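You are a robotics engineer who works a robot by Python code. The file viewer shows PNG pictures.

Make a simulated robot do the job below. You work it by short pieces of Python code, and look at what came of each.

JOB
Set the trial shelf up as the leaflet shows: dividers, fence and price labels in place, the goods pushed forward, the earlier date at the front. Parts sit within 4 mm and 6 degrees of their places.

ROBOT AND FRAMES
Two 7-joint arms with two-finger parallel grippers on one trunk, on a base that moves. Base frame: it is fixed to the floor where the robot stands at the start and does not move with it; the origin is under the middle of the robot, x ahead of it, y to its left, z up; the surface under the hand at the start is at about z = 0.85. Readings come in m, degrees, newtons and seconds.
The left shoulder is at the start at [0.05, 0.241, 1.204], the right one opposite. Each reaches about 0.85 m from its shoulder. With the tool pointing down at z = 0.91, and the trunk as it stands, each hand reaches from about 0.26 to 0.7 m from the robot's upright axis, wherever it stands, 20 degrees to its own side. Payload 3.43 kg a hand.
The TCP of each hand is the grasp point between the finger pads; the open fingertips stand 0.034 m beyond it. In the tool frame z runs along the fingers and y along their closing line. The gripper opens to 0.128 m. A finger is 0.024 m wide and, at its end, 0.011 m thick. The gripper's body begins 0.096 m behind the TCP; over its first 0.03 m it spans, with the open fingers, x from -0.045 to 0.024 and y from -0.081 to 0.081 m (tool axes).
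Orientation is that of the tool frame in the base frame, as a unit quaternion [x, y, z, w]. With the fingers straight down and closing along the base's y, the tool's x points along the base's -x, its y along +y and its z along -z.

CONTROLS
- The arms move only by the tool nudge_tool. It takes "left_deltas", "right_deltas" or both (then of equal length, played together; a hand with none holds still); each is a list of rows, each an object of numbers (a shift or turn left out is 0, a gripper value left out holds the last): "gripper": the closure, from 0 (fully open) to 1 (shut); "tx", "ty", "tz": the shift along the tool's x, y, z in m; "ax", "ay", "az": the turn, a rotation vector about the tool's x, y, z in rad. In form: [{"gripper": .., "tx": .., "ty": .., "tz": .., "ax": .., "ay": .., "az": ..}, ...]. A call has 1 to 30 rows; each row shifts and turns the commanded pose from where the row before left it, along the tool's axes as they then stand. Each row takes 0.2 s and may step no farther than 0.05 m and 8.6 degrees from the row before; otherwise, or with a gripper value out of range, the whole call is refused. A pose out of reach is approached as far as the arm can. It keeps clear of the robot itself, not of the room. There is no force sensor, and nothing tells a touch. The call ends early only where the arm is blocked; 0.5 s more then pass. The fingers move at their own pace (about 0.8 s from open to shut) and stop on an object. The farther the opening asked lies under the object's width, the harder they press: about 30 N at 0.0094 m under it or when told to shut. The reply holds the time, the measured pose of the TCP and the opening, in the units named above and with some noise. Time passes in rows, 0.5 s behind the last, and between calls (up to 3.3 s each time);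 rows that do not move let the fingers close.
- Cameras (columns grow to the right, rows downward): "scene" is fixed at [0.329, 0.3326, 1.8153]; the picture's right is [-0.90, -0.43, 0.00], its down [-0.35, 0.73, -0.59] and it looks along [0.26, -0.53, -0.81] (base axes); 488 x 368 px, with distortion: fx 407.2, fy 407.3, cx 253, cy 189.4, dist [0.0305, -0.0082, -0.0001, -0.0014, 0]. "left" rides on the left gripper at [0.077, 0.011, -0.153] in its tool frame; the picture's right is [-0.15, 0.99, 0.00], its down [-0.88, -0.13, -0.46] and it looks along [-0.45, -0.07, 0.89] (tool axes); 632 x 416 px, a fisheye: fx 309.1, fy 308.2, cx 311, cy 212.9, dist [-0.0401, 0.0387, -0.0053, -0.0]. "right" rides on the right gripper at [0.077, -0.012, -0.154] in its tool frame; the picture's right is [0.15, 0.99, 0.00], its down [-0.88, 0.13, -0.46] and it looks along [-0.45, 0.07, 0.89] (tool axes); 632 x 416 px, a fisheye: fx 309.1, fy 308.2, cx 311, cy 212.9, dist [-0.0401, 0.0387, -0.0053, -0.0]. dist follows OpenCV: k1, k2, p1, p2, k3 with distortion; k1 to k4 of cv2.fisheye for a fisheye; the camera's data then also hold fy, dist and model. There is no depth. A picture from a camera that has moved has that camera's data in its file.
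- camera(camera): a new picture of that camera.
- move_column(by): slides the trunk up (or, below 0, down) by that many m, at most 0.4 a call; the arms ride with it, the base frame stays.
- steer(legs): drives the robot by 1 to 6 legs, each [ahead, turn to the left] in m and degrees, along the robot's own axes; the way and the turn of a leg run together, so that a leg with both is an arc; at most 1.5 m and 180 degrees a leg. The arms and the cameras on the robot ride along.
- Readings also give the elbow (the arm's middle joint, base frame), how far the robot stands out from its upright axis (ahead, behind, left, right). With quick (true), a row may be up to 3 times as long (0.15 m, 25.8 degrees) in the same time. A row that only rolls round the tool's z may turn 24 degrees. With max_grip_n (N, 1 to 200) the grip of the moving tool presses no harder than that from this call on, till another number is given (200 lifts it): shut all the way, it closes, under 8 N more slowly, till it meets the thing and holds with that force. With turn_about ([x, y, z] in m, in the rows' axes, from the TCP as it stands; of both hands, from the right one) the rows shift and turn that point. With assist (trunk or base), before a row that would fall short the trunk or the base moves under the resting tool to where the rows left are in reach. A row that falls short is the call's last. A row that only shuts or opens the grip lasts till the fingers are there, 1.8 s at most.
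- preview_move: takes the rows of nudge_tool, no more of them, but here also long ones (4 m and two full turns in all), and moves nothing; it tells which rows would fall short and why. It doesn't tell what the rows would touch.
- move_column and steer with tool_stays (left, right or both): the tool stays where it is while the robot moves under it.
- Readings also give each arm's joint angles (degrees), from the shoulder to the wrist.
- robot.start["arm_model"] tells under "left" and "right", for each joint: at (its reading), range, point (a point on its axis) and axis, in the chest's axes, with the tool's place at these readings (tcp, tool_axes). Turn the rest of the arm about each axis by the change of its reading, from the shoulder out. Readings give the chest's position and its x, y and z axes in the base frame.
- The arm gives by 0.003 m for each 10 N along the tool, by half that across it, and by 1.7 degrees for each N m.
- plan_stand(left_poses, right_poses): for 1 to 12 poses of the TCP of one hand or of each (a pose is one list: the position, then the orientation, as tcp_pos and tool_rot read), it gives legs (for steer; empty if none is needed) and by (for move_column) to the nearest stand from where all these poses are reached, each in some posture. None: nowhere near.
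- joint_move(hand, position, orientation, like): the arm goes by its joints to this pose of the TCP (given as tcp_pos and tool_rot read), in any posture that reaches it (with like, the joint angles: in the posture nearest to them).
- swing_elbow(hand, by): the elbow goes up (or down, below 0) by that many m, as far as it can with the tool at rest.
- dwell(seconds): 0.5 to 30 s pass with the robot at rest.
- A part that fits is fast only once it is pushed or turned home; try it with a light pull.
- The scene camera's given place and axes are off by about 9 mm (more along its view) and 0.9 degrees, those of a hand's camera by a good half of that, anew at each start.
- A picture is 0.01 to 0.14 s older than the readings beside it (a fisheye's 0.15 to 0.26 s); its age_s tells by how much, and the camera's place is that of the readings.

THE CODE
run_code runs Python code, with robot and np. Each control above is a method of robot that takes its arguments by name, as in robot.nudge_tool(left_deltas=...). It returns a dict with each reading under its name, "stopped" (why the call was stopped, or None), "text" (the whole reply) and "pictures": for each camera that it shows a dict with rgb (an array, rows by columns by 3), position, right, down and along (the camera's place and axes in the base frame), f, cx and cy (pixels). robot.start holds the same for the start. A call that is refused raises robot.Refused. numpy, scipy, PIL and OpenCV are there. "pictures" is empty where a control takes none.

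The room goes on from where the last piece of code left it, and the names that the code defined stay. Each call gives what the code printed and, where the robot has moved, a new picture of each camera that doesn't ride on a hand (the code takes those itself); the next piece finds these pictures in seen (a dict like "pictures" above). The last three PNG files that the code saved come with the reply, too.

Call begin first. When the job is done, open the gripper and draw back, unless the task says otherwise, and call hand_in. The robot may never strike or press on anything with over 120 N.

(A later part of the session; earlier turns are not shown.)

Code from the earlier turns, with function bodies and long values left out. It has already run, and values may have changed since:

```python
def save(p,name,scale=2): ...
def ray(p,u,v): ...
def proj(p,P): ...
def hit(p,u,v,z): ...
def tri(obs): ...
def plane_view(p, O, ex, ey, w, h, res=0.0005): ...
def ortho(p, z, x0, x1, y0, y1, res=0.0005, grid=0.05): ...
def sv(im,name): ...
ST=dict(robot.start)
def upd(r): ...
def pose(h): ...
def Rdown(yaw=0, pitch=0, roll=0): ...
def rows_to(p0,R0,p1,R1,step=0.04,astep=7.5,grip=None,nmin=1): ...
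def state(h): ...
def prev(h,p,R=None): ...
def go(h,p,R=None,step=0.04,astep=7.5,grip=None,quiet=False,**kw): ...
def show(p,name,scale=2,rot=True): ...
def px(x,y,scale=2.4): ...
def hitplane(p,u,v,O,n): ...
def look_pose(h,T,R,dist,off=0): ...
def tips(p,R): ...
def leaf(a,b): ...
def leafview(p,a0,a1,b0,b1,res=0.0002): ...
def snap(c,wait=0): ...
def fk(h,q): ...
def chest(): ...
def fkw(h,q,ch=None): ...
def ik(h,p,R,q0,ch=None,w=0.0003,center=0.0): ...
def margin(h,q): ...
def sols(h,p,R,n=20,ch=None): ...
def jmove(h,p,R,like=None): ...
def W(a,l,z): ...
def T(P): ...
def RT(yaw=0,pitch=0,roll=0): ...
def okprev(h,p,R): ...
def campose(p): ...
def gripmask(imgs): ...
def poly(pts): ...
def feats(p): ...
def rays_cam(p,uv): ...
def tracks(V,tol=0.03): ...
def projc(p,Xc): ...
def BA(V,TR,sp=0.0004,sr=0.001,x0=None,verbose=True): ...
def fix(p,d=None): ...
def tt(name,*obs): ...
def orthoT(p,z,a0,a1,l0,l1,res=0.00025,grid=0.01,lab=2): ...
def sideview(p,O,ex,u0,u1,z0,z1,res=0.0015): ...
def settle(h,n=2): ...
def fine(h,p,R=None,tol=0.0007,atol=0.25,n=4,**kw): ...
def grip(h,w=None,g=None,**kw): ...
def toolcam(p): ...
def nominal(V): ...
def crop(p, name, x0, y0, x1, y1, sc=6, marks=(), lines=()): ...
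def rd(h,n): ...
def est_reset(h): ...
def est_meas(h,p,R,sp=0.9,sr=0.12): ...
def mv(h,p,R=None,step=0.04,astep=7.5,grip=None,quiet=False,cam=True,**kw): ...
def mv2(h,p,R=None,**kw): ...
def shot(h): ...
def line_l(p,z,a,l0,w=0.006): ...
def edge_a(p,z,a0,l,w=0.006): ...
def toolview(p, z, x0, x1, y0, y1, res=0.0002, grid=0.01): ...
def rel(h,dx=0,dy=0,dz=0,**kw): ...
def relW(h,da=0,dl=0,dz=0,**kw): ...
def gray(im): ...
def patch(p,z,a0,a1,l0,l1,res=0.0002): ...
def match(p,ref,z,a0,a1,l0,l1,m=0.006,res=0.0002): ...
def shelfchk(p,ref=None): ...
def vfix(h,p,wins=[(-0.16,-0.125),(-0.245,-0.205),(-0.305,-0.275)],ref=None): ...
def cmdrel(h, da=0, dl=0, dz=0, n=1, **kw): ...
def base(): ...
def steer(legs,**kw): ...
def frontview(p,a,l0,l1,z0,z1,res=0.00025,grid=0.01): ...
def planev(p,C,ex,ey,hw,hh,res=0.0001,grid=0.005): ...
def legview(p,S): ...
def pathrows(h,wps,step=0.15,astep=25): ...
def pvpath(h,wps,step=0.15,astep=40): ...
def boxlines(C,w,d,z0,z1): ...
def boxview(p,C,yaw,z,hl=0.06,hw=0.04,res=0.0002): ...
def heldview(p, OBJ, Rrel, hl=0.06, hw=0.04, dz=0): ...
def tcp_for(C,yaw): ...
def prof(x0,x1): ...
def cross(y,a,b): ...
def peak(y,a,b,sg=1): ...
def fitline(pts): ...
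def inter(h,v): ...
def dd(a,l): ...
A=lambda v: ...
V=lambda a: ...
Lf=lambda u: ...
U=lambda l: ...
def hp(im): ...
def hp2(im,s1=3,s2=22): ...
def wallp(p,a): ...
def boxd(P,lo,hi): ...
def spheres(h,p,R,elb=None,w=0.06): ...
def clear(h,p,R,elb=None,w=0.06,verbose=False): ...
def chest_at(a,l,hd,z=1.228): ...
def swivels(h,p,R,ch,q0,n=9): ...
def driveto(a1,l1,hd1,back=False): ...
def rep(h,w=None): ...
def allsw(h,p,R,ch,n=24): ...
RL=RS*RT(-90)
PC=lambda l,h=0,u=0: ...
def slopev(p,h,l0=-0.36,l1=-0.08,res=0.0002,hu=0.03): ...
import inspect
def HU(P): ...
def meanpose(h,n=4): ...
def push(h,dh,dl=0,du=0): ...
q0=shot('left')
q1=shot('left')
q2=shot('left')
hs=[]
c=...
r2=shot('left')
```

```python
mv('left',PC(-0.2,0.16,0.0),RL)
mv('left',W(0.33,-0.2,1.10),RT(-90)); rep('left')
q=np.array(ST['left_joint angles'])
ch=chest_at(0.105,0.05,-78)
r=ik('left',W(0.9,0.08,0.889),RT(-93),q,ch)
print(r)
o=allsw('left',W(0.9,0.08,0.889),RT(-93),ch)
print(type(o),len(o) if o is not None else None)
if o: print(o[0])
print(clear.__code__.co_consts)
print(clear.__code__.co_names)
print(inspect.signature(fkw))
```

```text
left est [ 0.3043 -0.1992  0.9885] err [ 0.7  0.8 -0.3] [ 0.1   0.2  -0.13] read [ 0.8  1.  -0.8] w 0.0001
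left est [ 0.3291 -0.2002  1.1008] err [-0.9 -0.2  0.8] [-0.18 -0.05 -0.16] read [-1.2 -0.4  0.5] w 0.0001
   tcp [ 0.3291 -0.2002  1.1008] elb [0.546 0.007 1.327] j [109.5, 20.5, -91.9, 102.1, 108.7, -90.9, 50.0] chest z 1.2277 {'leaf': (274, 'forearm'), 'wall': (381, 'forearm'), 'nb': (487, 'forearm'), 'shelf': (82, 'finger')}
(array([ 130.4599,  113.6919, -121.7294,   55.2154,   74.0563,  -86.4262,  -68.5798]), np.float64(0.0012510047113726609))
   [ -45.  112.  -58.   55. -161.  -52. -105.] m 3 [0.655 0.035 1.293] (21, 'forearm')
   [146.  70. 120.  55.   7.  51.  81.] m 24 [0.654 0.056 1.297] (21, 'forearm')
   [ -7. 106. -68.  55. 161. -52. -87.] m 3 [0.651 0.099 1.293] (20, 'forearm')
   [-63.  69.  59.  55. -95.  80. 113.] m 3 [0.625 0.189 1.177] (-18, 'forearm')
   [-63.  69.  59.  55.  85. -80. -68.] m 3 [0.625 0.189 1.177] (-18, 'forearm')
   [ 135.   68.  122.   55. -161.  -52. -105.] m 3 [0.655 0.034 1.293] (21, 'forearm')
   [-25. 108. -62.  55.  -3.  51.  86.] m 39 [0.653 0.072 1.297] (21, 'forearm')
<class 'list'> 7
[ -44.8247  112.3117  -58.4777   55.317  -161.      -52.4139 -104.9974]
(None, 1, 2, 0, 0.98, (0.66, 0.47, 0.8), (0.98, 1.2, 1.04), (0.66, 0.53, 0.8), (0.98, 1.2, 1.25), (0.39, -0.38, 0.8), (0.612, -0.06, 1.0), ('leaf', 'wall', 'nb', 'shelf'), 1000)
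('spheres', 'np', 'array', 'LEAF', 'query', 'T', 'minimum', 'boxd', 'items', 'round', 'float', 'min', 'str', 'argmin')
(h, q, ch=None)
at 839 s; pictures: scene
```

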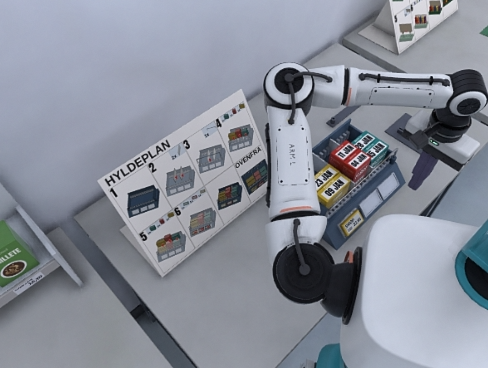

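```python
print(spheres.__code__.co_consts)
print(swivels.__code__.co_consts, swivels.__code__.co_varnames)
for l0,hd in [(-0.1,-78),(-0.2,-78),(-0.25,-78),(-0.2,-68),(-0.25,-68)]:
    print('stand',l0,hd)
    ch=chest_at(0.105,l0,hd)
    swivels('left',W(0.8995,-0.105,0.889),RT(-84),ch,np.array([110,95,-110,55,85,-85,-50.]))
```

```text
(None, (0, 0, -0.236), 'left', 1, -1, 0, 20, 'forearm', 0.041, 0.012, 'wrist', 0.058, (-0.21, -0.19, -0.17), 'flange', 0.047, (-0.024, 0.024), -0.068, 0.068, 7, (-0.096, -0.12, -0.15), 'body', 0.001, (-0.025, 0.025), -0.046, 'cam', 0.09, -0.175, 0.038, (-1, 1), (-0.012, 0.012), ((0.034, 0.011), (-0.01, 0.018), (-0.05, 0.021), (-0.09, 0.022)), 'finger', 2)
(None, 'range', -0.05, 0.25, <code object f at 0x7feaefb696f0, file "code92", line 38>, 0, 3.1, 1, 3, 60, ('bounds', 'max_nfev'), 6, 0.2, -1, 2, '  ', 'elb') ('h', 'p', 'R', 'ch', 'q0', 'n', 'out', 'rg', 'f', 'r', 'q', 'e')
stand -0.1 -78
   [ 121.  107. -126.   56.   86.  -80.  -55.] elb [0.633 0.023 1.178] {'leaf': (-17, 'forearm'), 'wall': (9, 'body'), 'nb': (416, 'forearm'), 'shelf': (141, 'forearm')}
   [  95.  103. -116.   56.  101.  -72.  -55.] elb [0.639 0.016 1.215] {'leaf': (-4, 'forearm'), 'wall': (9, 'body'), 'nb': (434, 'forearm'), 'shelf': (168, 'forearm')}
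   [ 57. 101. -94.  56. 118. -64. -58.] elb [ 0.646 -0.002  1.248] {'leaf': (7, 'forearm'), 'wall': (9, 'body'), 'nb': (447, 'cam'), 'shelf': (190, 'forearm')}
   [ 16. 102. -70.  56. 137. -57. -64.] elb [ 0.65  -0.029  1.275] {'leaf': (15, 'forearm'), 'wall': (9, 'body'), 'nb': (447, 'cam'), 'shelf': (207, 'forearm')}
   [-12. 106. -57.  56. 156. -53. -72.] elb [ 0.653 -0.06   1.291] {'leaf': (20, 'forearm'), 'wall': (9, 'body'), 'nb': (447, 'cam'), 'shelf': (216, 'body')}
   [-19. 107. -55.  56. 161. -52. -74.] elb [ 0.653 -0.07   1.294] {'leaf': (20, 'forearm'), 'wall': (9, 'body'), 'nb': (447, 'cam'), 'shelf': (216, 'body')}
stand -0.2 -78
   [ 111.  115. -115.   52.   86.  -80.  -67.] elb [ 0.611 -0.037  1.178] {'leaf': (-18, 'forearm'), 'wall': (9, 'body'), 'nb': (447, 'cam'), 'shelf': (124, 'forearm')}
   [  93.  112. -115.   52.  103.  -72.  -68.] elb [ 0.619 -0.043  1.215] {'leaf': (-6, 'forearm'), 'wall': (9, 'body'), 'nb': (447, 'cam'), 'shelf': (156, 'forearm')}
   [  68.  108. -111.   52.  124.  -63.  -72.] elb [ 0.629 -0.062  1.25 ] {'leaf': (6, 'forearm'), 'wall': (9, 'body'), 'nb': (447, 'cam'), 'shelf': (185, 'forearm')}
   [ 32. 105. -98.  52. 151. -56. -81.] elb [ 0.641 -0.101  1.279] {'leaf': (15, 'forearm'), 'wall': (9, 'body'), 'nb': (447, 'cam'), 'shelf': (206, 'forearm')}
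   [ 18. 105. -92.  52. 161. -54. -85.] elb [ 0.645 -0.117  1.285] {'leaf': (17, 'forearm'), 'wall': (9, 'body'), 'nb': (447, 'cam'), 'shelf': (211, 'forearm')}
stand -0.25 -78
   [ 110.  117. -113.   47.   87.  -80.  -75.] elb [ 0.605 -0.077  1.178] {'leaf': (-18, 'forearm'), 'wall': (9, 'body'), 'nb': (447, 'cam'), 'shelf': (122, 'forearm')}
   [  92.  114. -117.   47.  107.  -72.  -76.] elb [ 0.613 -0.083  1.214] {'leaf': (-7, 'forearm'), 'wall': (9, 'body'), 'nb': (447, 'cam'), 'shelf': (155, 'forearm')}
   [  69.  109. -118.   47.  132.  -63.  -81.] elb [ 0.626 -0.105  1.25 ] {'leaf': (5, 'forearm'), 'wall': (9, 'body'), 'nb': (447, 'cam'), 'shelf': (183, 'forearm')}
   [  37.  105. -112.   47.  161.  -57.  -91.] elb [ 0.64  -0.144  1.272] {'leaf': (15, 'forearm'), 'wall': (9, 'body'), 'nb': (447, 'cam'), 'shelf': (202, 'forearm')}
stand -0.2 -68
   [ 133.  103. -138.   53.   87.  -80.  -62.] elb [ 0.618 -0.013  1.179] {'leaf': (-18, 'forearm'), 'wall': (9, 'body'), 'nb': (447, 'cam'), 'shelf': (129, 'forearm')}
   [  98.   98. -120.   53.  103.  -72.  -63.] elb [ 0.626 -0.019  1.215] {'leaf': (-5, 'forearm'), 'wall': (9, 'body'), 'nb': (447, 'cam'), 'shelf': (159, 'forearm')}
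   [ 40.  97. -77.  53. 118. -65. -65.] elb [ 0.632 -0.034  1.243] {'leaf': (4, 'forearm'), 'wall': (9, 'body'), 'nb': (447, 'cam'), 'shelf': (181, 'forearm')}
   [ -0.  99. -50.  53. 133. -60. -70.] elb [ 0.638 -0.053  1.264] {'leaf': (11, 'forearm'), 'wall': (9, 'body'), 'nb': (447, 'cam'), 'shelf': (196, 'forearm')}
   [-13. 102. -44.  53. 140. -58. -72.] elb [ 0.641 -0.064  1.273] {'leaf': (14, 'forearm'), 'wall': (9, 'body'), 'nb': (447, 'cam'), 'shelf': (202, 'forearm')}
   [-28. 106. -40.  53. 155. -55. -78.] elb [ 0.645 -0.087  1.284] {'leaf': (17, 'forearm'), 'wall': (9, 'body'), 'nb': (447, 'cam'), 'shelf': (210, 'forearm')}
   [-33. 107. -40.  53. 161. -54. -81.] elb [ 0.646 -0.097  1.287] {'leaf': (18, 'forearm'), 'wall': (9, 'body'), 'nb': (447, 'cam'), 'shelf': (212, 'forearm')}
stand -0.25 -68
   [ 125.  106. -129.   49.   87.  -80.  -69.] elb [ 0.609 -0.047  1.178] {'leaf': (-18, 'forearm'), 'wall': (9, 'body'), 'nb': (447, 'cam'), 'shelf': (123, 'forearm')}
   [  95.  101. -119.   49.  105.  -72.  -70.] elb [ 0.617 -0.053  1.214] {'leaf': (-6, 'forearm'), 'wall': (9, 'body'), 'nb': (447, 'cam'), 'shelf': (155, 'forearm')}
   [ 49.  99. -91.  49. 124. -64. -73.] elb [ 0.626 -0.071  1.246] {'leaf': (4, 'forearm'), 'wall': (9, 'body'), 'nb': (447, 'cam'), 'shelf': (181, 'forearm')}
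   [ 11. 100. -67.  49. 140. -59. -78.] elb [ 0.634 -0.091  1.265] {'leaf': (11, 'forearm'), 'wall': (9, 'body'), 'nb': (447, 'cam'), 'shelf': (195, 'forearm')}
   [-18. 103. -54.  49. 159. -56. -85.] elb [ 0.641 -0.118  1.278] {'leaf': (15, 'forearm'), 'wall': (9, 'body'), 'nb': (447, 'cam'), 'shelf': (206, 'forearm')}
at 839 s; pictures: none, as the robot has not moved
```

```python
p=shot('right'); show(p,'a.png',scale=1.5)
p=shot('left'); show(p,'b.png',scale=1.5)
```

```text
at 839 s; pictures: a.png, b.png
```

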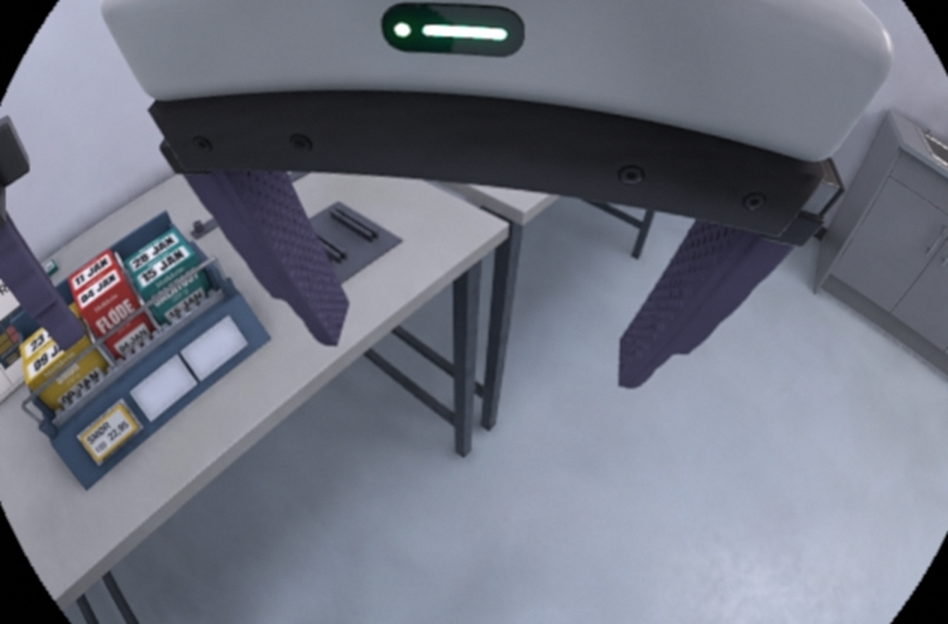

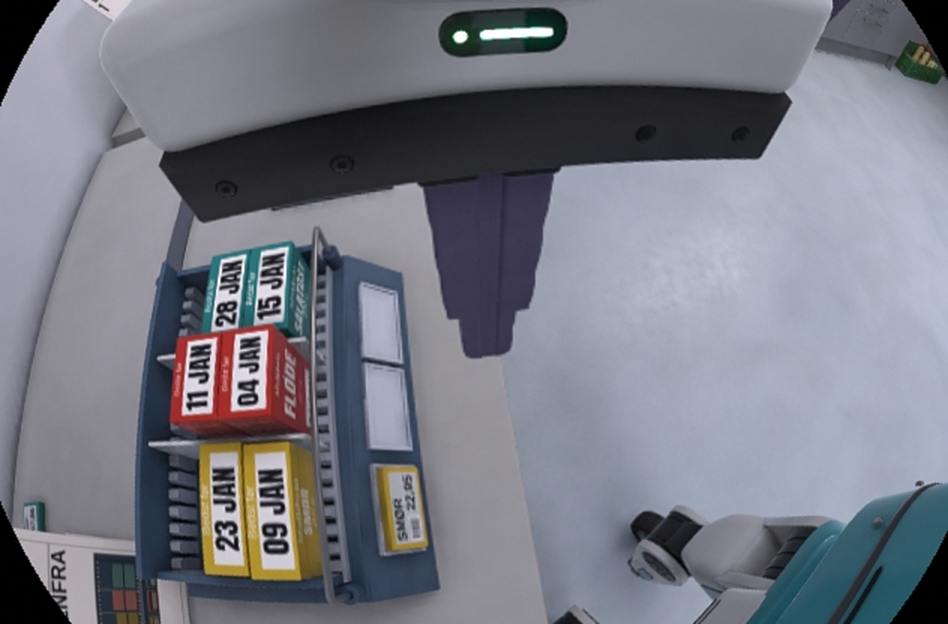

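```python
driveto(0.103,-0.12,-78)
print(base()); est_reset('left'); rep('left')
print(ST['trunk travel left (down, up)'])
```

```text
base a,l [0.0925 0.1202] head -59.0 chest [0.093  0.1176 1.2277] chest head -58.82 out [0.449, 0.28, 0.383, 0.579]
base a,l [0.0947 0.1184] head -87.1 chest [0.0931 0.1176 1.2277] chest head -86.99 out [0.449, 0.28, 0.383, 0.579]
base a,l [ 0.1056 -0.1201] head -87.0 chest [ 0.1051 -0.1163  1.2271] chest head -86.99 out [0.449, 0.28, 0.383, 0.579]
base a,l [ 0.103  -0.1152] head -78.0 chest [ 0.105  -0.1159  1.2271] chest head -77.86 out [0.449, 0.28, 0.383, 0.579]
base a,l [ 0.103  -0.1152] head -78.0 chest [ 0.105  -0.1159  1.2271] chest head -77.86 out [0.449, 0.28, 0.383, 0.579]
(np.float64(0.10503954064230385), np.float64(-0.11585087354721928), np.float64(-77.8605379377824))
   tcp [ 0.2244 -0.4942  1.1004] elb [ 0.5   -0.373  1.324] j [109.4, 20.5, -91.9, 102.1, 108.6, -91.0, 50.1] chest z 1.2271 {'leaf': (397, 'forearm'), 'wall': (427, 'forearm'), 'nb': (851, 'forearm'), 'shelf': (196, 'finger')}
[-0.398, 0.003]
at 846 s; pictures: scene
```

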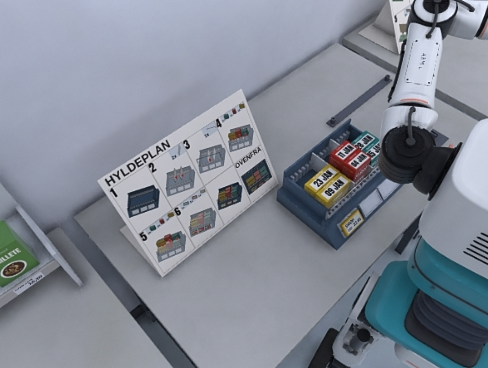

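```python
Rt=RT(-84)
wps=[(W(0.5,-0.52,1.10),RT(-95)),(W(0.75,-0.40,1.08),Rt),(W(0.85,-0.26,1.02),Rt)]
if pvpath('left',wps):
    for q,R in wps:
        mv('left',q,R); rep('left')
grip('left',w=0.055)
p=shot('left'); show(p,'a.png')
```

```text
[2, 4, 6] every row is in reach
left est [ 0.4982 -0.5187  1.0999] err [-1.8  1.3 -0.1] [ 0.23  0.09 -0.3 ] read [-2.1  1.7 -1. ] w 0.0001
   tcp [ 0.4982 -0.5187  1.0999] elb [ 0.622 -0.248  1.287] j [108.6, 53.6, -95.6, 94.0, 101.9, -98.6, 23.4] chest z 1.2246 {'leaf': (230, 'forearm'), 'wall': (305, 'forearm'), 'nb': (708, 'forearm'), 'shelf': (141, 'finger')}
left est [ 0.7504 -0.3988  1.0799] err [ 0.4  1.2 -0.1] [-0.28 -0.03  0.02] read [0.4 1.1 0. ] w 0.0001
   tcp [ 0.7504 -0.3988  1.0799] elb [ 0.663 -0.117  1.248] j [110.5, 80.1, -97.8, 78.5, 90.9, -102.5, -7.9] chest z 1.2259 {'leaf': (135, 'forearm'), 'wall': (159, 'body'), 'nb': (570, 'forearm'), 'shelf': (134, 'finger')}
left est [ 0.8507 -0.2608  1.0204] err [ 0.7 -0.8  0.4] [ 0.4  -0.04  0.43] read [ 0.3 -1.9  1. ] w 0.0001
   tcp [ 0.8507 -0.2608  1.0204] elb [ 0.655 -0.039  1.219] j [105.2, 95.6, -97.1, 70.1, 85.6, -97.4, -31.5] chest z 1.2259 {'leaf': (79, 'cam'), 'wall': (58, 'body'), 'nb': (487, 'forearm'), 'shelf': (171, 'forearm')}
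grip 0.0549
at 854 s; pictures: scene, a.png
```

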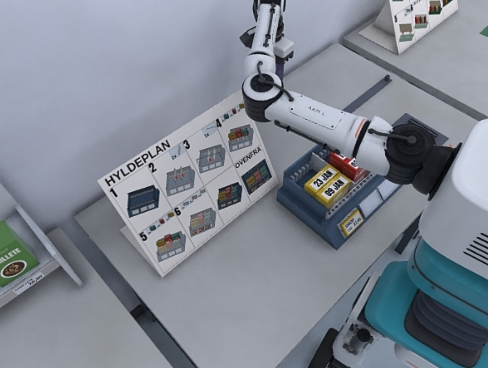

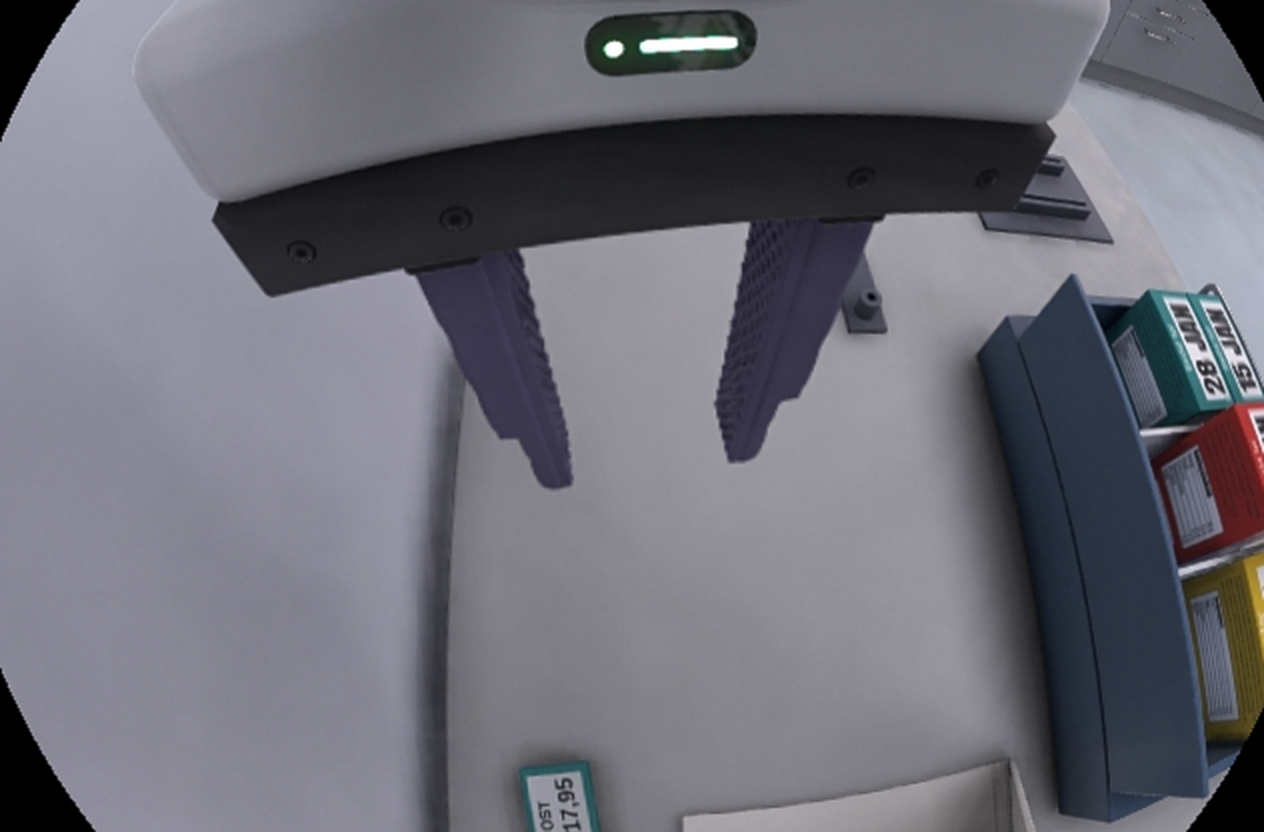

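```python
def swing(h,by):
    r=robot.swing_elbow(hand=h,by=by); upd(r); print(r['stopped'], r['text'][:200].replace('\n',' ')); rep(h)
swing('left',0.06)
swing('left',0.06)
```

```text
None time_s: 856.3 left_tcp_pos: [0.7011, -0.5479, 1.0211] left_tool_rot: [0.79, 0.613, 0.002, -0.002] left_grip_width: 0.0549 left_joint angles: [27.1, 101.3, -37.0, 70.1, 102.4, -85.0, -32.3] left_elbow:
   tcp [ 0.8507 -0.2608  1.0204] elb [ 0.65  -0.043  1.283] j [27.1, 101.3, -37.0, 70.1, 102.4, -85.0, -32.3] chest z 1.2288 {'leaf': (79, 'cam'), 'wall': (58, 'body'), 'nb': (515, 'forearm'), 'shelf': (194, 'finger')}
None time_s: 857.7 left_tcp_pos: [0.7028, -0.5476, 1.0204] left_tool_rot: [0.791, 0.612, 0.003, -0.002] left_grip_width: 0.0549 left_joint angles: [2.0, 112.4, -31.6, 70.1, 122.2, -72.9, -37.4] left_elbow:
   tcp [ 0.8507 -0.2608  1.0204] elb [ 0.639 -0.063  1.334] j [2.0, 112.4, -31.6, 70.1, 122.2, -72.9, -37.4] chest z 1.2271 {'leaf': (79, 'cam'), 'wall': (58, 'body'), 'nb': (547, 'forearm'), 'shelf': (194, 'finger')}
at 858 s; pictures: scene
```

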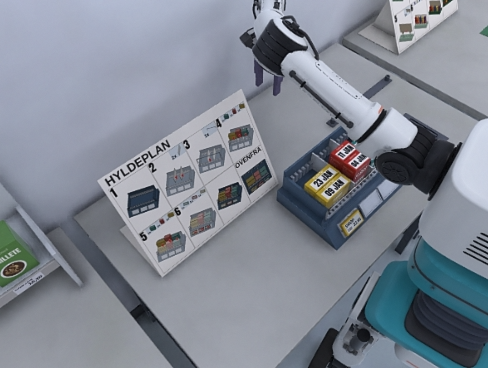

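```python
mv('left',W(0.885,-0.24,0.99),Rt,step=0.02); rep('left')
mv('left',W(0.89,-0.22,0.95),Rt,step=0.02); rep('left')
p=shot('left'); show(p,'a.png'); sv(boxview(p,(0.8995,-0.105),96,0.862,hl=0.05,hw=0.04),'b.png')
```

```text
left est [ 0.8843 -0.2403  0.9891] err [-0.7 -0.3 -0.9] [-0.24  0.06  0.03] read [-0.8 -0.1 -0.6] w 0.0549
   tcp [ 0.8843 -0.2403  0.9891] elb [ 0.648 -0.065  1.3  ] j [0.4, 105.7, -30.4, 60.4, 119.7, -73.2, -44.4] chest z 1.2272 {'leaf': (72, 'cam'), 'wall': (25, 'body'), 'nb': (541, 'forearm'), 'shelf': (218, 'body')}
left est [ 0.8906 -0.2201  0.9511] err [ 0.6 -0.1  1.1] [-0.16  0.01  0.02] read [ 1.8 -1.6  0.6] w 0.0549
   tcp [ 0.8906 -0.2201  0.9511] elb [ 0.653 -0.062  1.283] j [2.5, 102.6, -36.2, 58.7, 120.1, -69.4, -47.3] chest z 1.2272 {'leaf': (61, 'cam'), 'wall': (18, 'body'), 'nb': (531, 'forearm'), 'shelf': (213, 'body')}
at 861 s; pictures: scene, a.png, b.png
```

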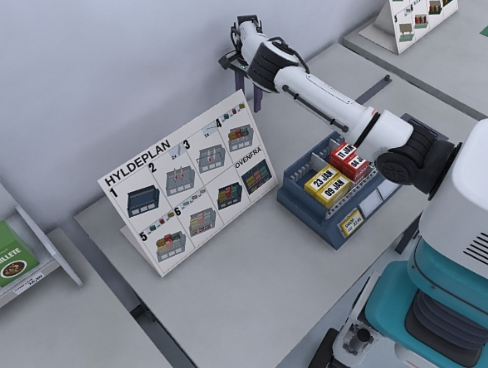

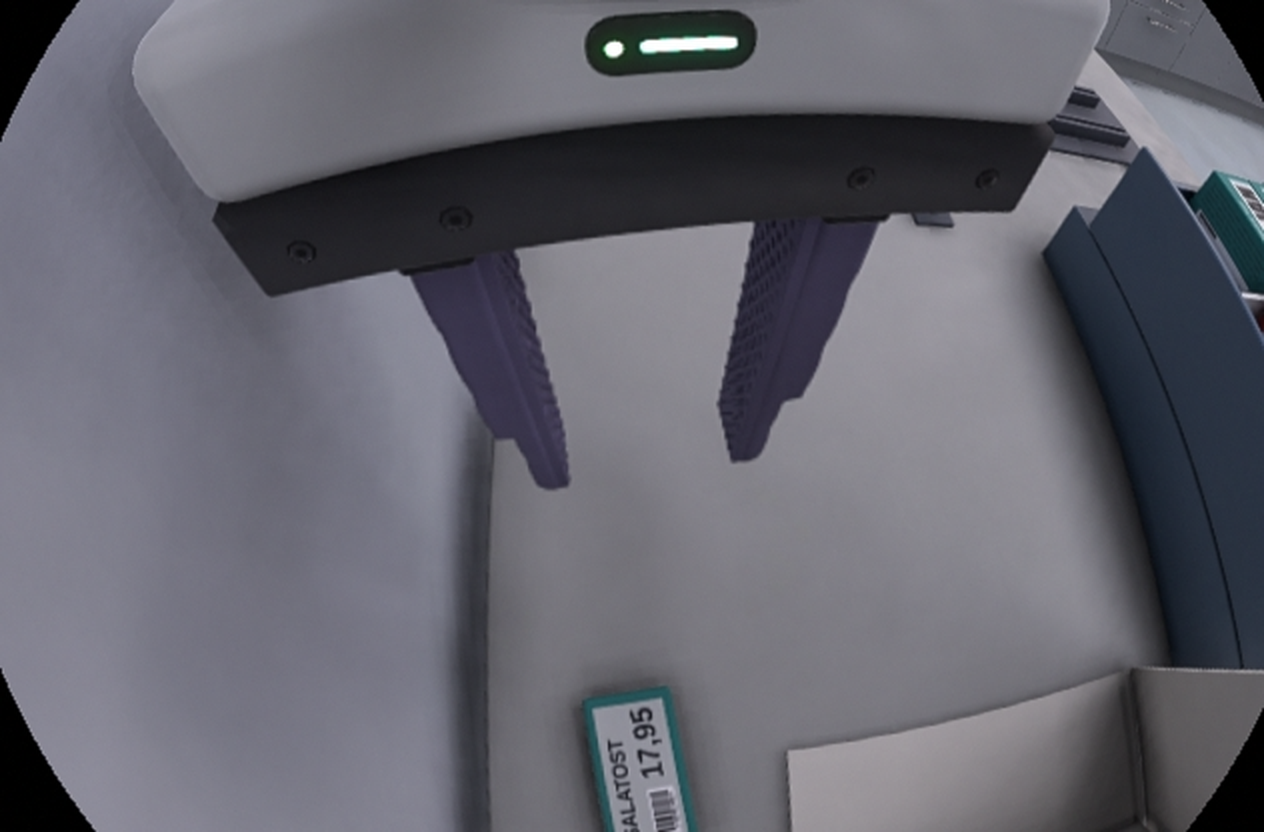

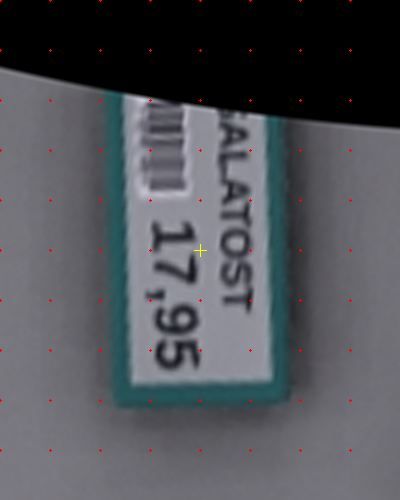

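```python
swing('left',0.025)
print(ST['left_joint angles'])
if ST['left_joint angles'][4]<145: swing('left',0.012)
mv('left',W(0.89,-0.16,0.955),Rt,step=0.02); rep('left')
p1=shot('left')
mv('left',W(0.89,-0.103,0.955),Rt,step=0.02); rep('left')
p=shot('left'); show(p,'a.png'); sv(np.hstack([np.array(boxview(q,(0.8995,-0.102),97.5,0.862,hl=0.05,hw=0.04)) for q in (p1,p)]),'b.png')
```

```text
None time_s: 861.5 left_tcp_pos: [0.754, -0.5249, 0.9506] left_tool_rot: [0.794, 0.608, -0.001, 0.001] left_grip_width: 0.0549 left_joint angles: [-11.7, 107.9, -34.1, 58.7, 133.1, -64.2, -51.8] left_elbow
   tcp [ 0.8906 -0.2201  0.9511] elb [ 0.649 -0.084  1.305] j [-11.7, 107.9, -34.1, 58.7, 133.1, -64.2, -51.8] chest z 1.2266 {'leaf': (61, 'cam'), 'wall': (18, 'body'), 'nb': (561, 'forearm'), 'shelf': (213, 'body')}
[-11.7, 107.9, -34.1, 58.7, 133.1, -64.2, -51.8]
None time_s: 862.1 left_tcp_pos: [0.7541, -0.5248, 0.9505] left_tool_rot: [0.794, 0.608, 0.0, 0.0] left_grip_width: 0.0549 left_joint angles: [-17.6, 110.5, -34.6, 58.6, 140.4, -61.8, -54.6] left_elbow: [0
   tcp [ 0.8906 -0.2201  0.9511] elb [ 0.651 -0.094  1.317] j [-17.6, 110.5, -34.6, 58.6, 140.4, -61.8, -54.6] chest z 1.2269 {'leaf': (61, 'cam'), 'wall': (18, 'body'), 'nb': (567, 'cam'), 'shelf': (213, 'body')}
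left est [ 0.8901 -0.1604  0.9555] err [ 0.1 -0.4  0.5] [-0.06  0.03 -0.17] read [-0.3 -0.3  0.6] w 0.0549
   tcp [ 0.8901 -0.1604  0.9555] elb [ 0.638 -0.059  1.328] j [1.6, 111.9, -55.6, 62.9, 141.0, -60.1, -59.9] chest z 1.2269 {'leaf': (45, 'body'), 'wall': (19, 'body'), 'nb': (509, 'cam'), 'shelf': (213, 'body')}
left est [ 0.8903 -0.1032  0.9549] err [ 0.3 -0.2 -0.1] [-0.06  0.03 -0.16] read [ 0.9 -0.1 -1.2] w 0.0549
   tcp [ 0.8903 -0.1032  0.9549] elb [ 0.633 -0.035  1.331] j [13.0, 113.3, -70.7, 63.1, 143.8, -59.1, -67.1] chest z 1.2266 {'leaf': (25, 'body'), 'wall': (19, 'body'), 'nb': (453, 'cam'), 'shelf': (213, 'body')}
at 865 s; pictures: scene, a.png, b.png
```

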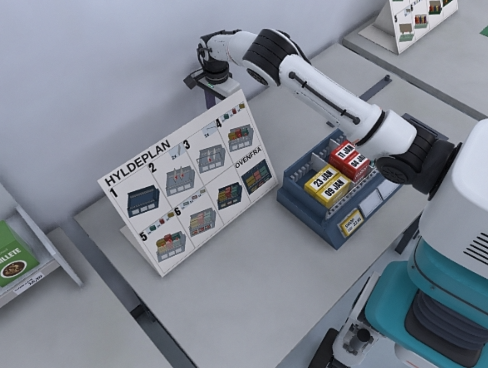

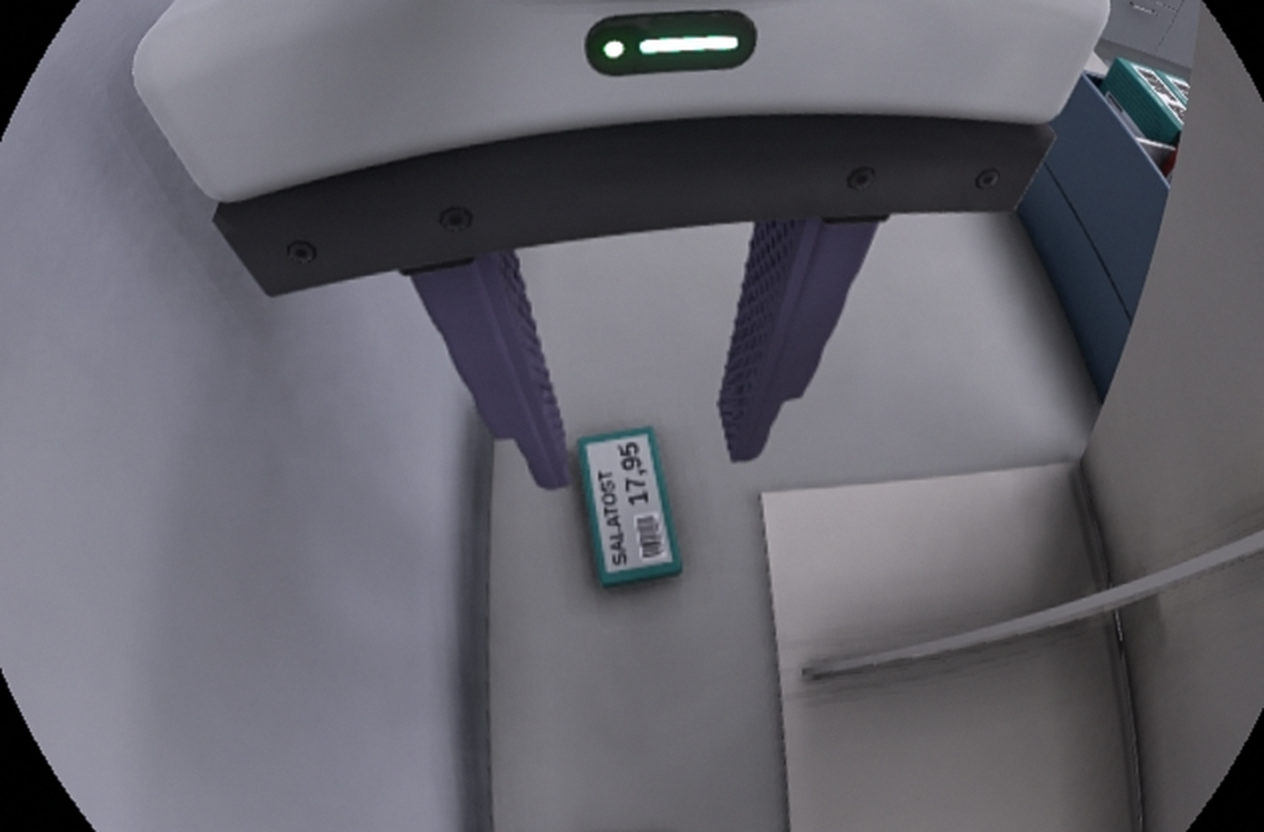

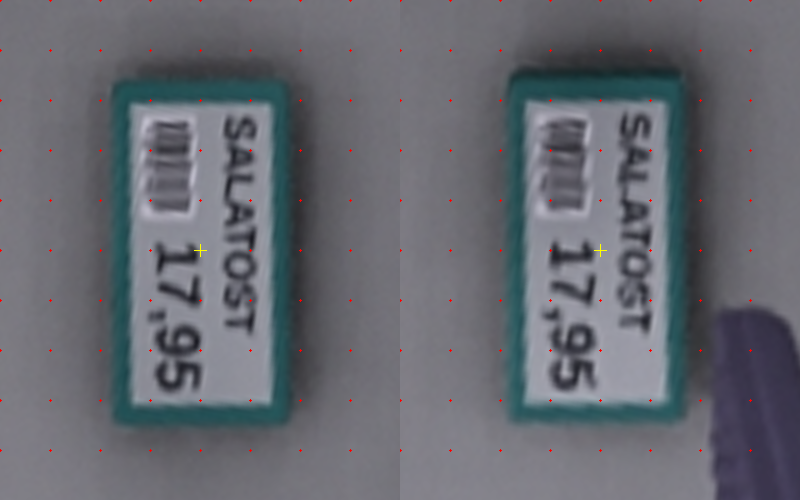

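```python
Rt=RT(-82.3)
swing('left',0.008)
def cl(h='left',w=0.055):
    p,R=pose(h); return clear(h,p,R,np.array(ST[h+'_elbow']),w=w)
print(cl())
for z in (0.935,0.92,0.907):
    mv('left',W(0.896,-0.1028,z),Rt,step=0.01); rep('left')
    if cl()['leaf'][0]<14: break
p=shot('left'); show(p,'a.png'); sv(boxview(p,(0.8995,-0.1025),97.7,0.862,hl=0.05,hw=0.045),'b.png')
```

```text
None time_s: 866.0 left_tcp_pos: [0.7953, -0.4144, 0.9536] left_tool_rot: [0.794, 0.608, -0.001, 0.0] left_grip_width: 0.0549 left_joint angles: [9.7, 113.8, -70.0, 63.1, 146.8, -58.3, -68.4] left_elbow: [
   tcp [ 0.8903 -0.1032  0.9549] elb [ 0.637 -0.043  1.334] j [9.7, 113.8, -70.0, 63.1, 146.8, -58.3, -68.4] chest z 1.2261 {'leaf': (25, 'body'), 'wall': (19, 'body'), 'nb': (453, 'cam'), 'shelf': (213, 'body')}
{'leaf': (26, 'body'), 'wall': (18, 'body'), 'nb': (452, 'cam'), 'shelf': (214, 'body')}
left est [ 0.8957 -0.1027  0.9352] err [-0.3  0.1  0.2] [ 0.34 -0.08 -0.06] read [ 0.  -0.6 -0.2] w 0.0549
   tcp [ 0.8957 -0.1027  0.9352] elb [ 0.641 -0.04   1.316] j [11.0, 110.2, -70.0, 60.4, 143.8, -58.4, -65.7] chest z 1.2264 {'leaf': (39, 'body'), 'wall': (13, 'body'), 'nb': (450, 'cam'), 'shelf': (214, 'body')}
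left est [ 0.8959 -0.1028  0.9199] err [-0.1 -0.  -0.1] [-0.04  0.03 -0.02] read [-0.4 -0.3 -0.7] w 0.0549
   tcp [ 0.8959 -0.1028  0.9199] elb [ 0.644 -0.04   1.305] j [11.8, 108.4, -71.3, 59.7, 144.2, -56.8, -66.3] chest z 1.2264 {'leaf': (40, 'forearm'), 'wall': (12, 'body'), 'nb': (447, 'cam'), 'shelf': (213, 'body')}
left est [ 0.8957 -0.1031  0.9071] err [-0.3 -0.3  0.1] [-0.01  0.01 -0.03] read [-0.4 -1.2 -0.8] w 0.0549
   tcp [ 0.8957 -0.1031  0.9071] elb [ 0.647 -0.043  1.3  ] j [11.9, 106.8, -71.6, 59.0, 143.8, -55.9, -66.2] chest z 1.2264 {'leaf': (31, 'forearm'), 'wall': (13, 'body'), 'nb': (446, 'cam'), 'shelf': (212, 'body')}
at 870 s; pictures: scene, a.png, b.png
```

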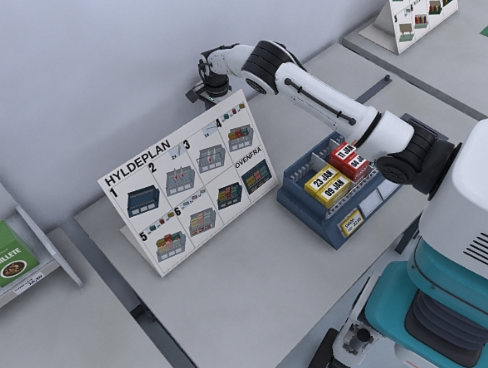

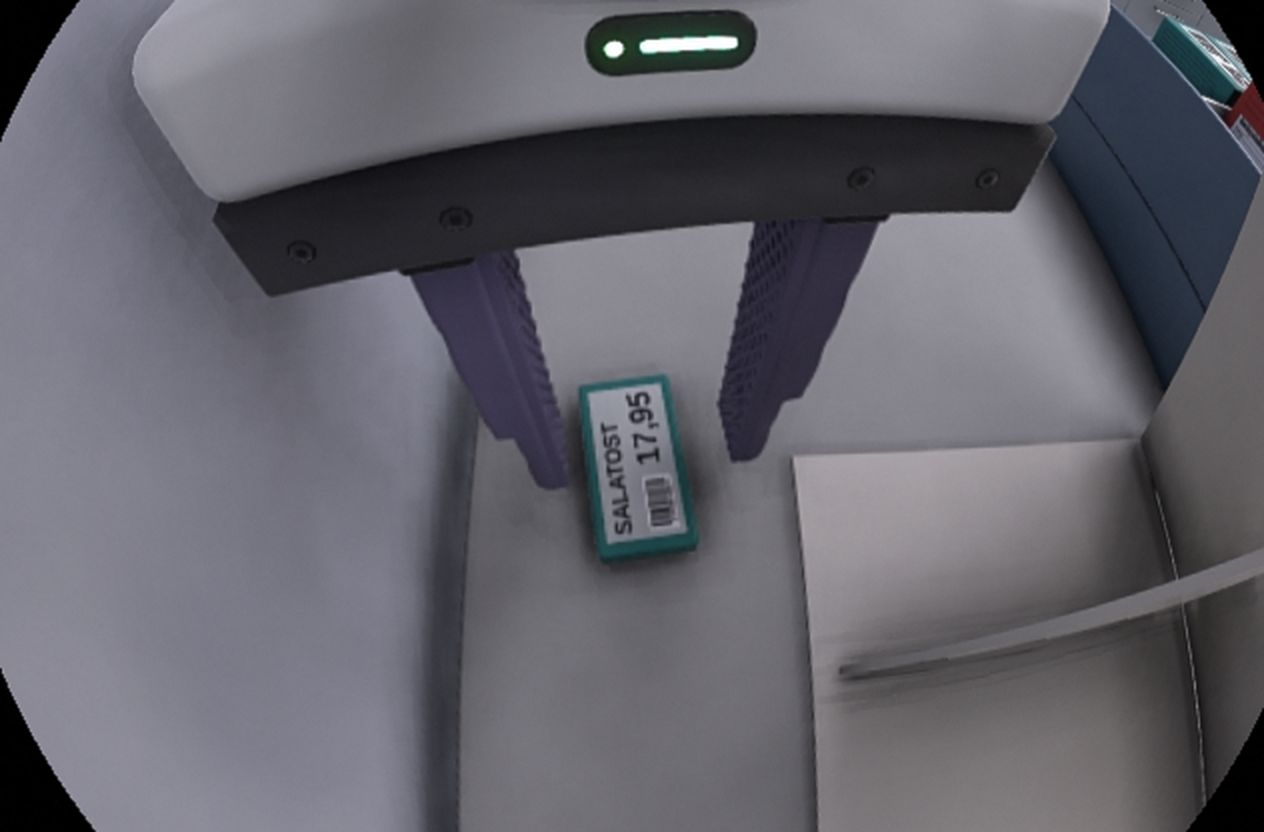

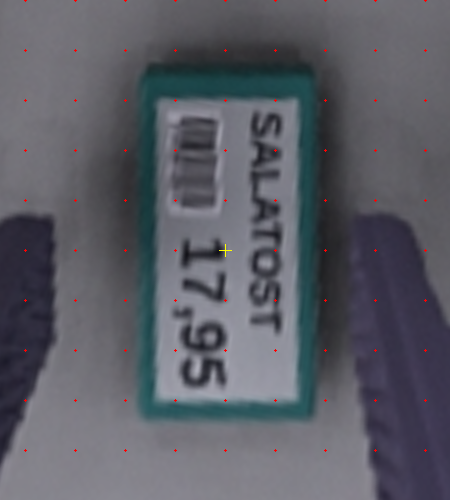

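```python
mv('left',W(0.896,-0.1028,0.897),Rt,step=0.01); rep('left')
mv('left',W(0.896,-0.1028,0.890),Rt,step=0.01); rep('left')
grip('left',w=0.042)
grip('left',g=1.0,max_grip_n=15)
p0=shot('left')
mv('left',W(0.893,-0.1028,0.92),Rt,step=0.01); rep('left')
p=shot('left'); show(p,'a.png')
sv(np.hstack([np.array(toolview(q,0.028,-0.05,0.05,-0.035,0.035)) for q in (p0,p)]),'b.png')
```

```text
left est [ 0.8961 -0.1026  0.897 ] err [0.1 0.2 0. ] [-0.02  0.01 -0.02] read [ 0.9  0.5 -0.3] w 0.0549
   tcp [ 0.8961 -0.1026  0.897 ] elb [ 0.649 -0.042  1.29 ] j [12.1, 105.3, -72.1, 57.8, 143.7, -55.4, -66.5] chest z 1.2264 {'leaf': (23, 'forearm'), 'wall': (12, 'body'), 'nb': (445, 'cam'), 'shelf': (213, 'body')}
left est [ 0.8962 -0.1027  0.89  ] err [0.2 0.1 0. ] [-0.04  0.01 -0.02] read [0.8 0.7 0.3] w 0.0549
   tcp [ 0.8962 -0.1027  0.89  ] elb [ 0.648 -0.043  1.285] j [12.1, 104.4, -72.3, 57.3, 143.6, -55.0, -66.6] chest z 1.2264 {'leaf': (17, 'forearm'), 'wall': (12, 'body'), 'nb': (444, 'cam'), 'shelf': (211, 'forearm')}
grip 0.0417 
grip 0.0351 
left est [ 0.8931 -0.1026  0.9197] err [ 0.1  0.2 -0.3] [-0.06  0.06  0.21] read [ 0.4  1.  -1.6] w 0.0351
   tcp [ 0.8931 -0.1026  0.9197] elb [ 0.643 -0.039  1.305] j [13.0, 108.9, -72.2, 60.7, 143.7, -56.5, -65.3] chest z 1.2264 {'leaf': (39, 'forearm'), 'wall': (15, 'body'), 'nb': (447, 'cam'), 'shelf': (210, 'body')}
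at 876 s; pictures: scene, a.png, b.png
```

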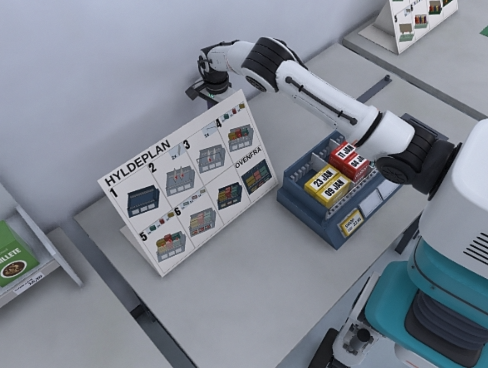

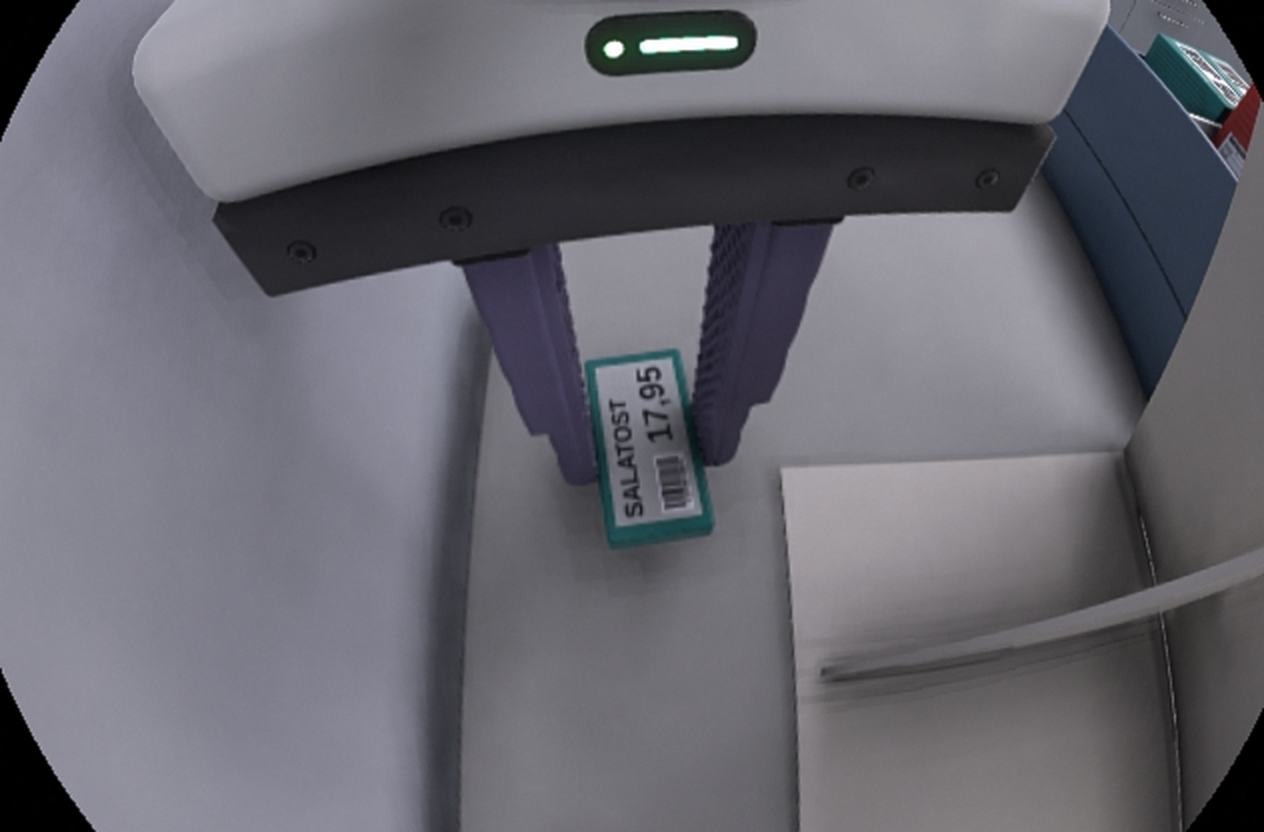

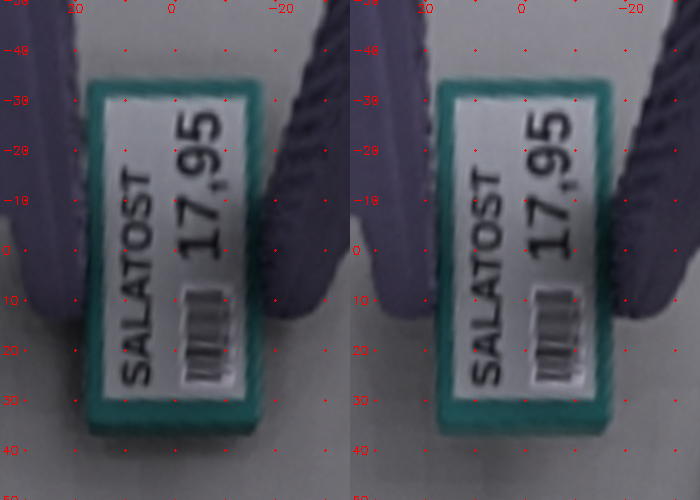

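```python
mv('left',W(0.893,-0.103,0.935),Rt,step=0.02)
mv('left',W(0.888,-0.24,0.95),Rt,step=0.025); rep('left')
mv('left',W(0.83,-0.30,1.03),Rt,step=0.03); rep('left')
swing('left',-0.07)
swing('left',-0.06)
for l0,hd in [(0.07,-78),(0.07,-68),(0.07,-58)]:
    ch=chest_at(0.105,l0,hd)
    for l in (-0.3085,-0.226):
        for h in (0.045,0.16):
            r=ik('left',PC(l,h),RL,np.array([105,-10,-125,100,87,-92,80.]),ch)
            print(l0,hd,l,h,np.round(r[0]),round(float(r[1]),4))
```

```text
left est [ 0.8931 -0.1026  0.9351] err [0.1 0.4 0.1] [-0.08  0.06 -0.04] read [0.3 1.  0.2] w 0.0351
left est [ 0.8881 -0.2401  0.9481] err [ 0.1 -0.1 -1.9] [-0.11  0.11 -0.07] read [ 0.2 -0.7 -2.8] w 0.0351
   tcp [ 0.8881 -0.2401  0.9481] elb [ 0.655 -0.073  1.276] j [-6.4, 101.0, -25.1, 58.0, 117.6, -70.3, -43.2] chest z 1.2269 {'leaf': (63, 'cam'), 'wall': (20, 'body'), 'nb': (539, 'forearm'), 'shelf': (209, 'body')}
left est [ 0.8309 -0.3015  1.031 ] err [ 0.9 -1.5  1. ] [ 0.01 -0.26 -0.01] read [ 1.4 -1.7  0.5] w 0.0351
   tcp [ 0.8309 -0.3015  1.031 ] elb [ 0.64  -0.081  1.341] j [-5.8, 114.0, -21.7, 72.6, 122.2, -73.2, -30.1] chest z 1.2262 {'leaf': (104, 'cam'), 'wall': (78, 'body'), 'nb': (565, 'forearm'), 'shelf': (186, 'finger')}
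None time_s: 882.1 left_tcp_pos: [0.6692, -0.5786, 1.0305] left_tool_rot: [0.783, 0.622, 0.003, 0.0] left_grip_width: 0.0351 left_joint angles: [10.2, 100.1, -16.6, 72.5, 101.0, -87.3, -24.6] left_elbow: [
   tcp [ 0.8309 -0.3015  1.031 ] elb [ 0.652 -0.058  1.274] j [10.2, 100.1, -16.6, 72.5, 101.0, -87.3, -24.6] chest z 1.2258 {'leaf': (104, 'cam'), 'wall': (78, 'body'), 'nb': (525, 'forearm'), 'shelf': (186, 'finger')}
None time_s: 885.0 left_tcp_pos: [0.6687, -0.5792, 1.0311] left_tool_rot: [0.783, 0.622, 0.002, 0.001] left_grip_width: 0.0351 left_joint angles: [38.5, 92.7, -31.9, 72.1, 89.6, -96.9, -24.0] left_elbow: [
   tcp [ 0.8309 -0.3015  1.031 ] elb [ 0.658 -0.06   1.23 ] j [38.5, 92.7, -31.9, 72.1, 89.6, -96.9, -24.0] chest z 1.2174 {'leaf': (104, 'cam'), 'wall': (78, 'body'), 'nb': (510, 'forearm'), 'shelf': (181, 'forearm')}
0.07 -78 -0.3085 0.045 [ 101.    5. -133.   98.   87.  -91.   78.] 0.0001
0.07 -78 -0.3085 0.16 [ 109.   -4. -123.   95.   99. -100.   78.] 0.0
0.07 -78 -0.226 0.045 [ 103.    7. -134.  115.   86.  -92.   93.] 0.0001
0.07 -78 -0.226 0.16 [ 111.   -3. -121.  112.  103.  -98.   93.] 0.0
0.07 -68 -0.3085 0.045 [ 100.   -7. -131.   88.   86.  -91.   70.] 0.0
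0.07 -68 -0.3085 0.16 [ 107.  -14. -120.   85.   96. -101.   69.] 0.0
0.07 -68 -0.226 0.045 [ 103.   -3. -132.  107.   86.  -91.   85.] 0.0
0.07 -68 -0.226 0.16 [ 110.  -11. -118.  104.  100. -100.   85.] 0.0
0.07 -58 -0.3085 0.045 [  96.  -16. -127.   77.   82.  -93.   61.] 0.0002
0.07 -58 -0.3085 0.16 [  94.  -20. -108.   75.   78. -112.   60.] 0.2607
0.07 -58 -0.226 0.045 [ 101.  -12. -129.   99.   85.  -91.   77.] 0.0
0.07 -58 -0.226 0.16 [ 107.  -19. -114.   96.   94. -103.   77.] 0.0
at 885 s; pictures: scene
```

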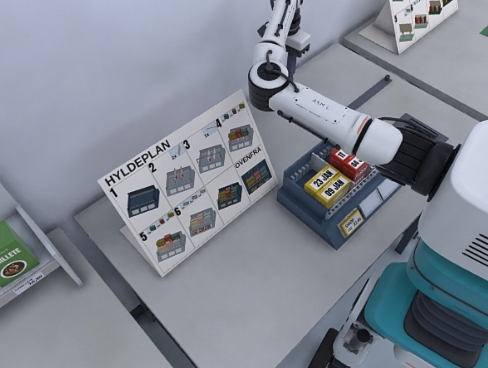

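```python
mv('left',W(0.78,-0.36,1.08),Rt,step=0.02); rep('left')
mv('left',W(0.72,-0.42,1.10),Rt,step=0.02); rep('left')
```

```text
left est [ 0.7798 -0.3591  1.0805] err [-0.2  0.9  0.5] [ 0.21  0.22 -0.01] read [-0.2  2.   0. ] w 0.0351
   tcp [ 0.7798 -0.3591  1.0805] elb [ 0.663 -0.113  1.194] j [51.4, 79.2, -24.4, 76.7, 76.3, -115.0, -13.9] chest z 1.2222 {'leaf': (102, 'forearm'), 'wall': (128, 'body'), 'nb': (550, 'forearm'), 'shelf': (144, 'finger')}
left est [ 0.7193 -0.4197  1.098 ] err [-0.7  0.3 -2. ] [-0.03 -0.25  0.03] read [-1.7  0.1 -3. ] w 0.0351
   tcp [ 0.7193 -0.4197  1.098 ] elb [ 0.659 -0.152  1.209] j [75.1, 73.3, -49.1, 80.8, 80.5, -115.4, -0.6] chest z 1.222 {'leaf': (119, 'forearm'), 'wall': (189, 'body'), 'nb': (591, 'forearm'), 'shelf': (104, 'finger')}
at 889 s; pictures: scene
```

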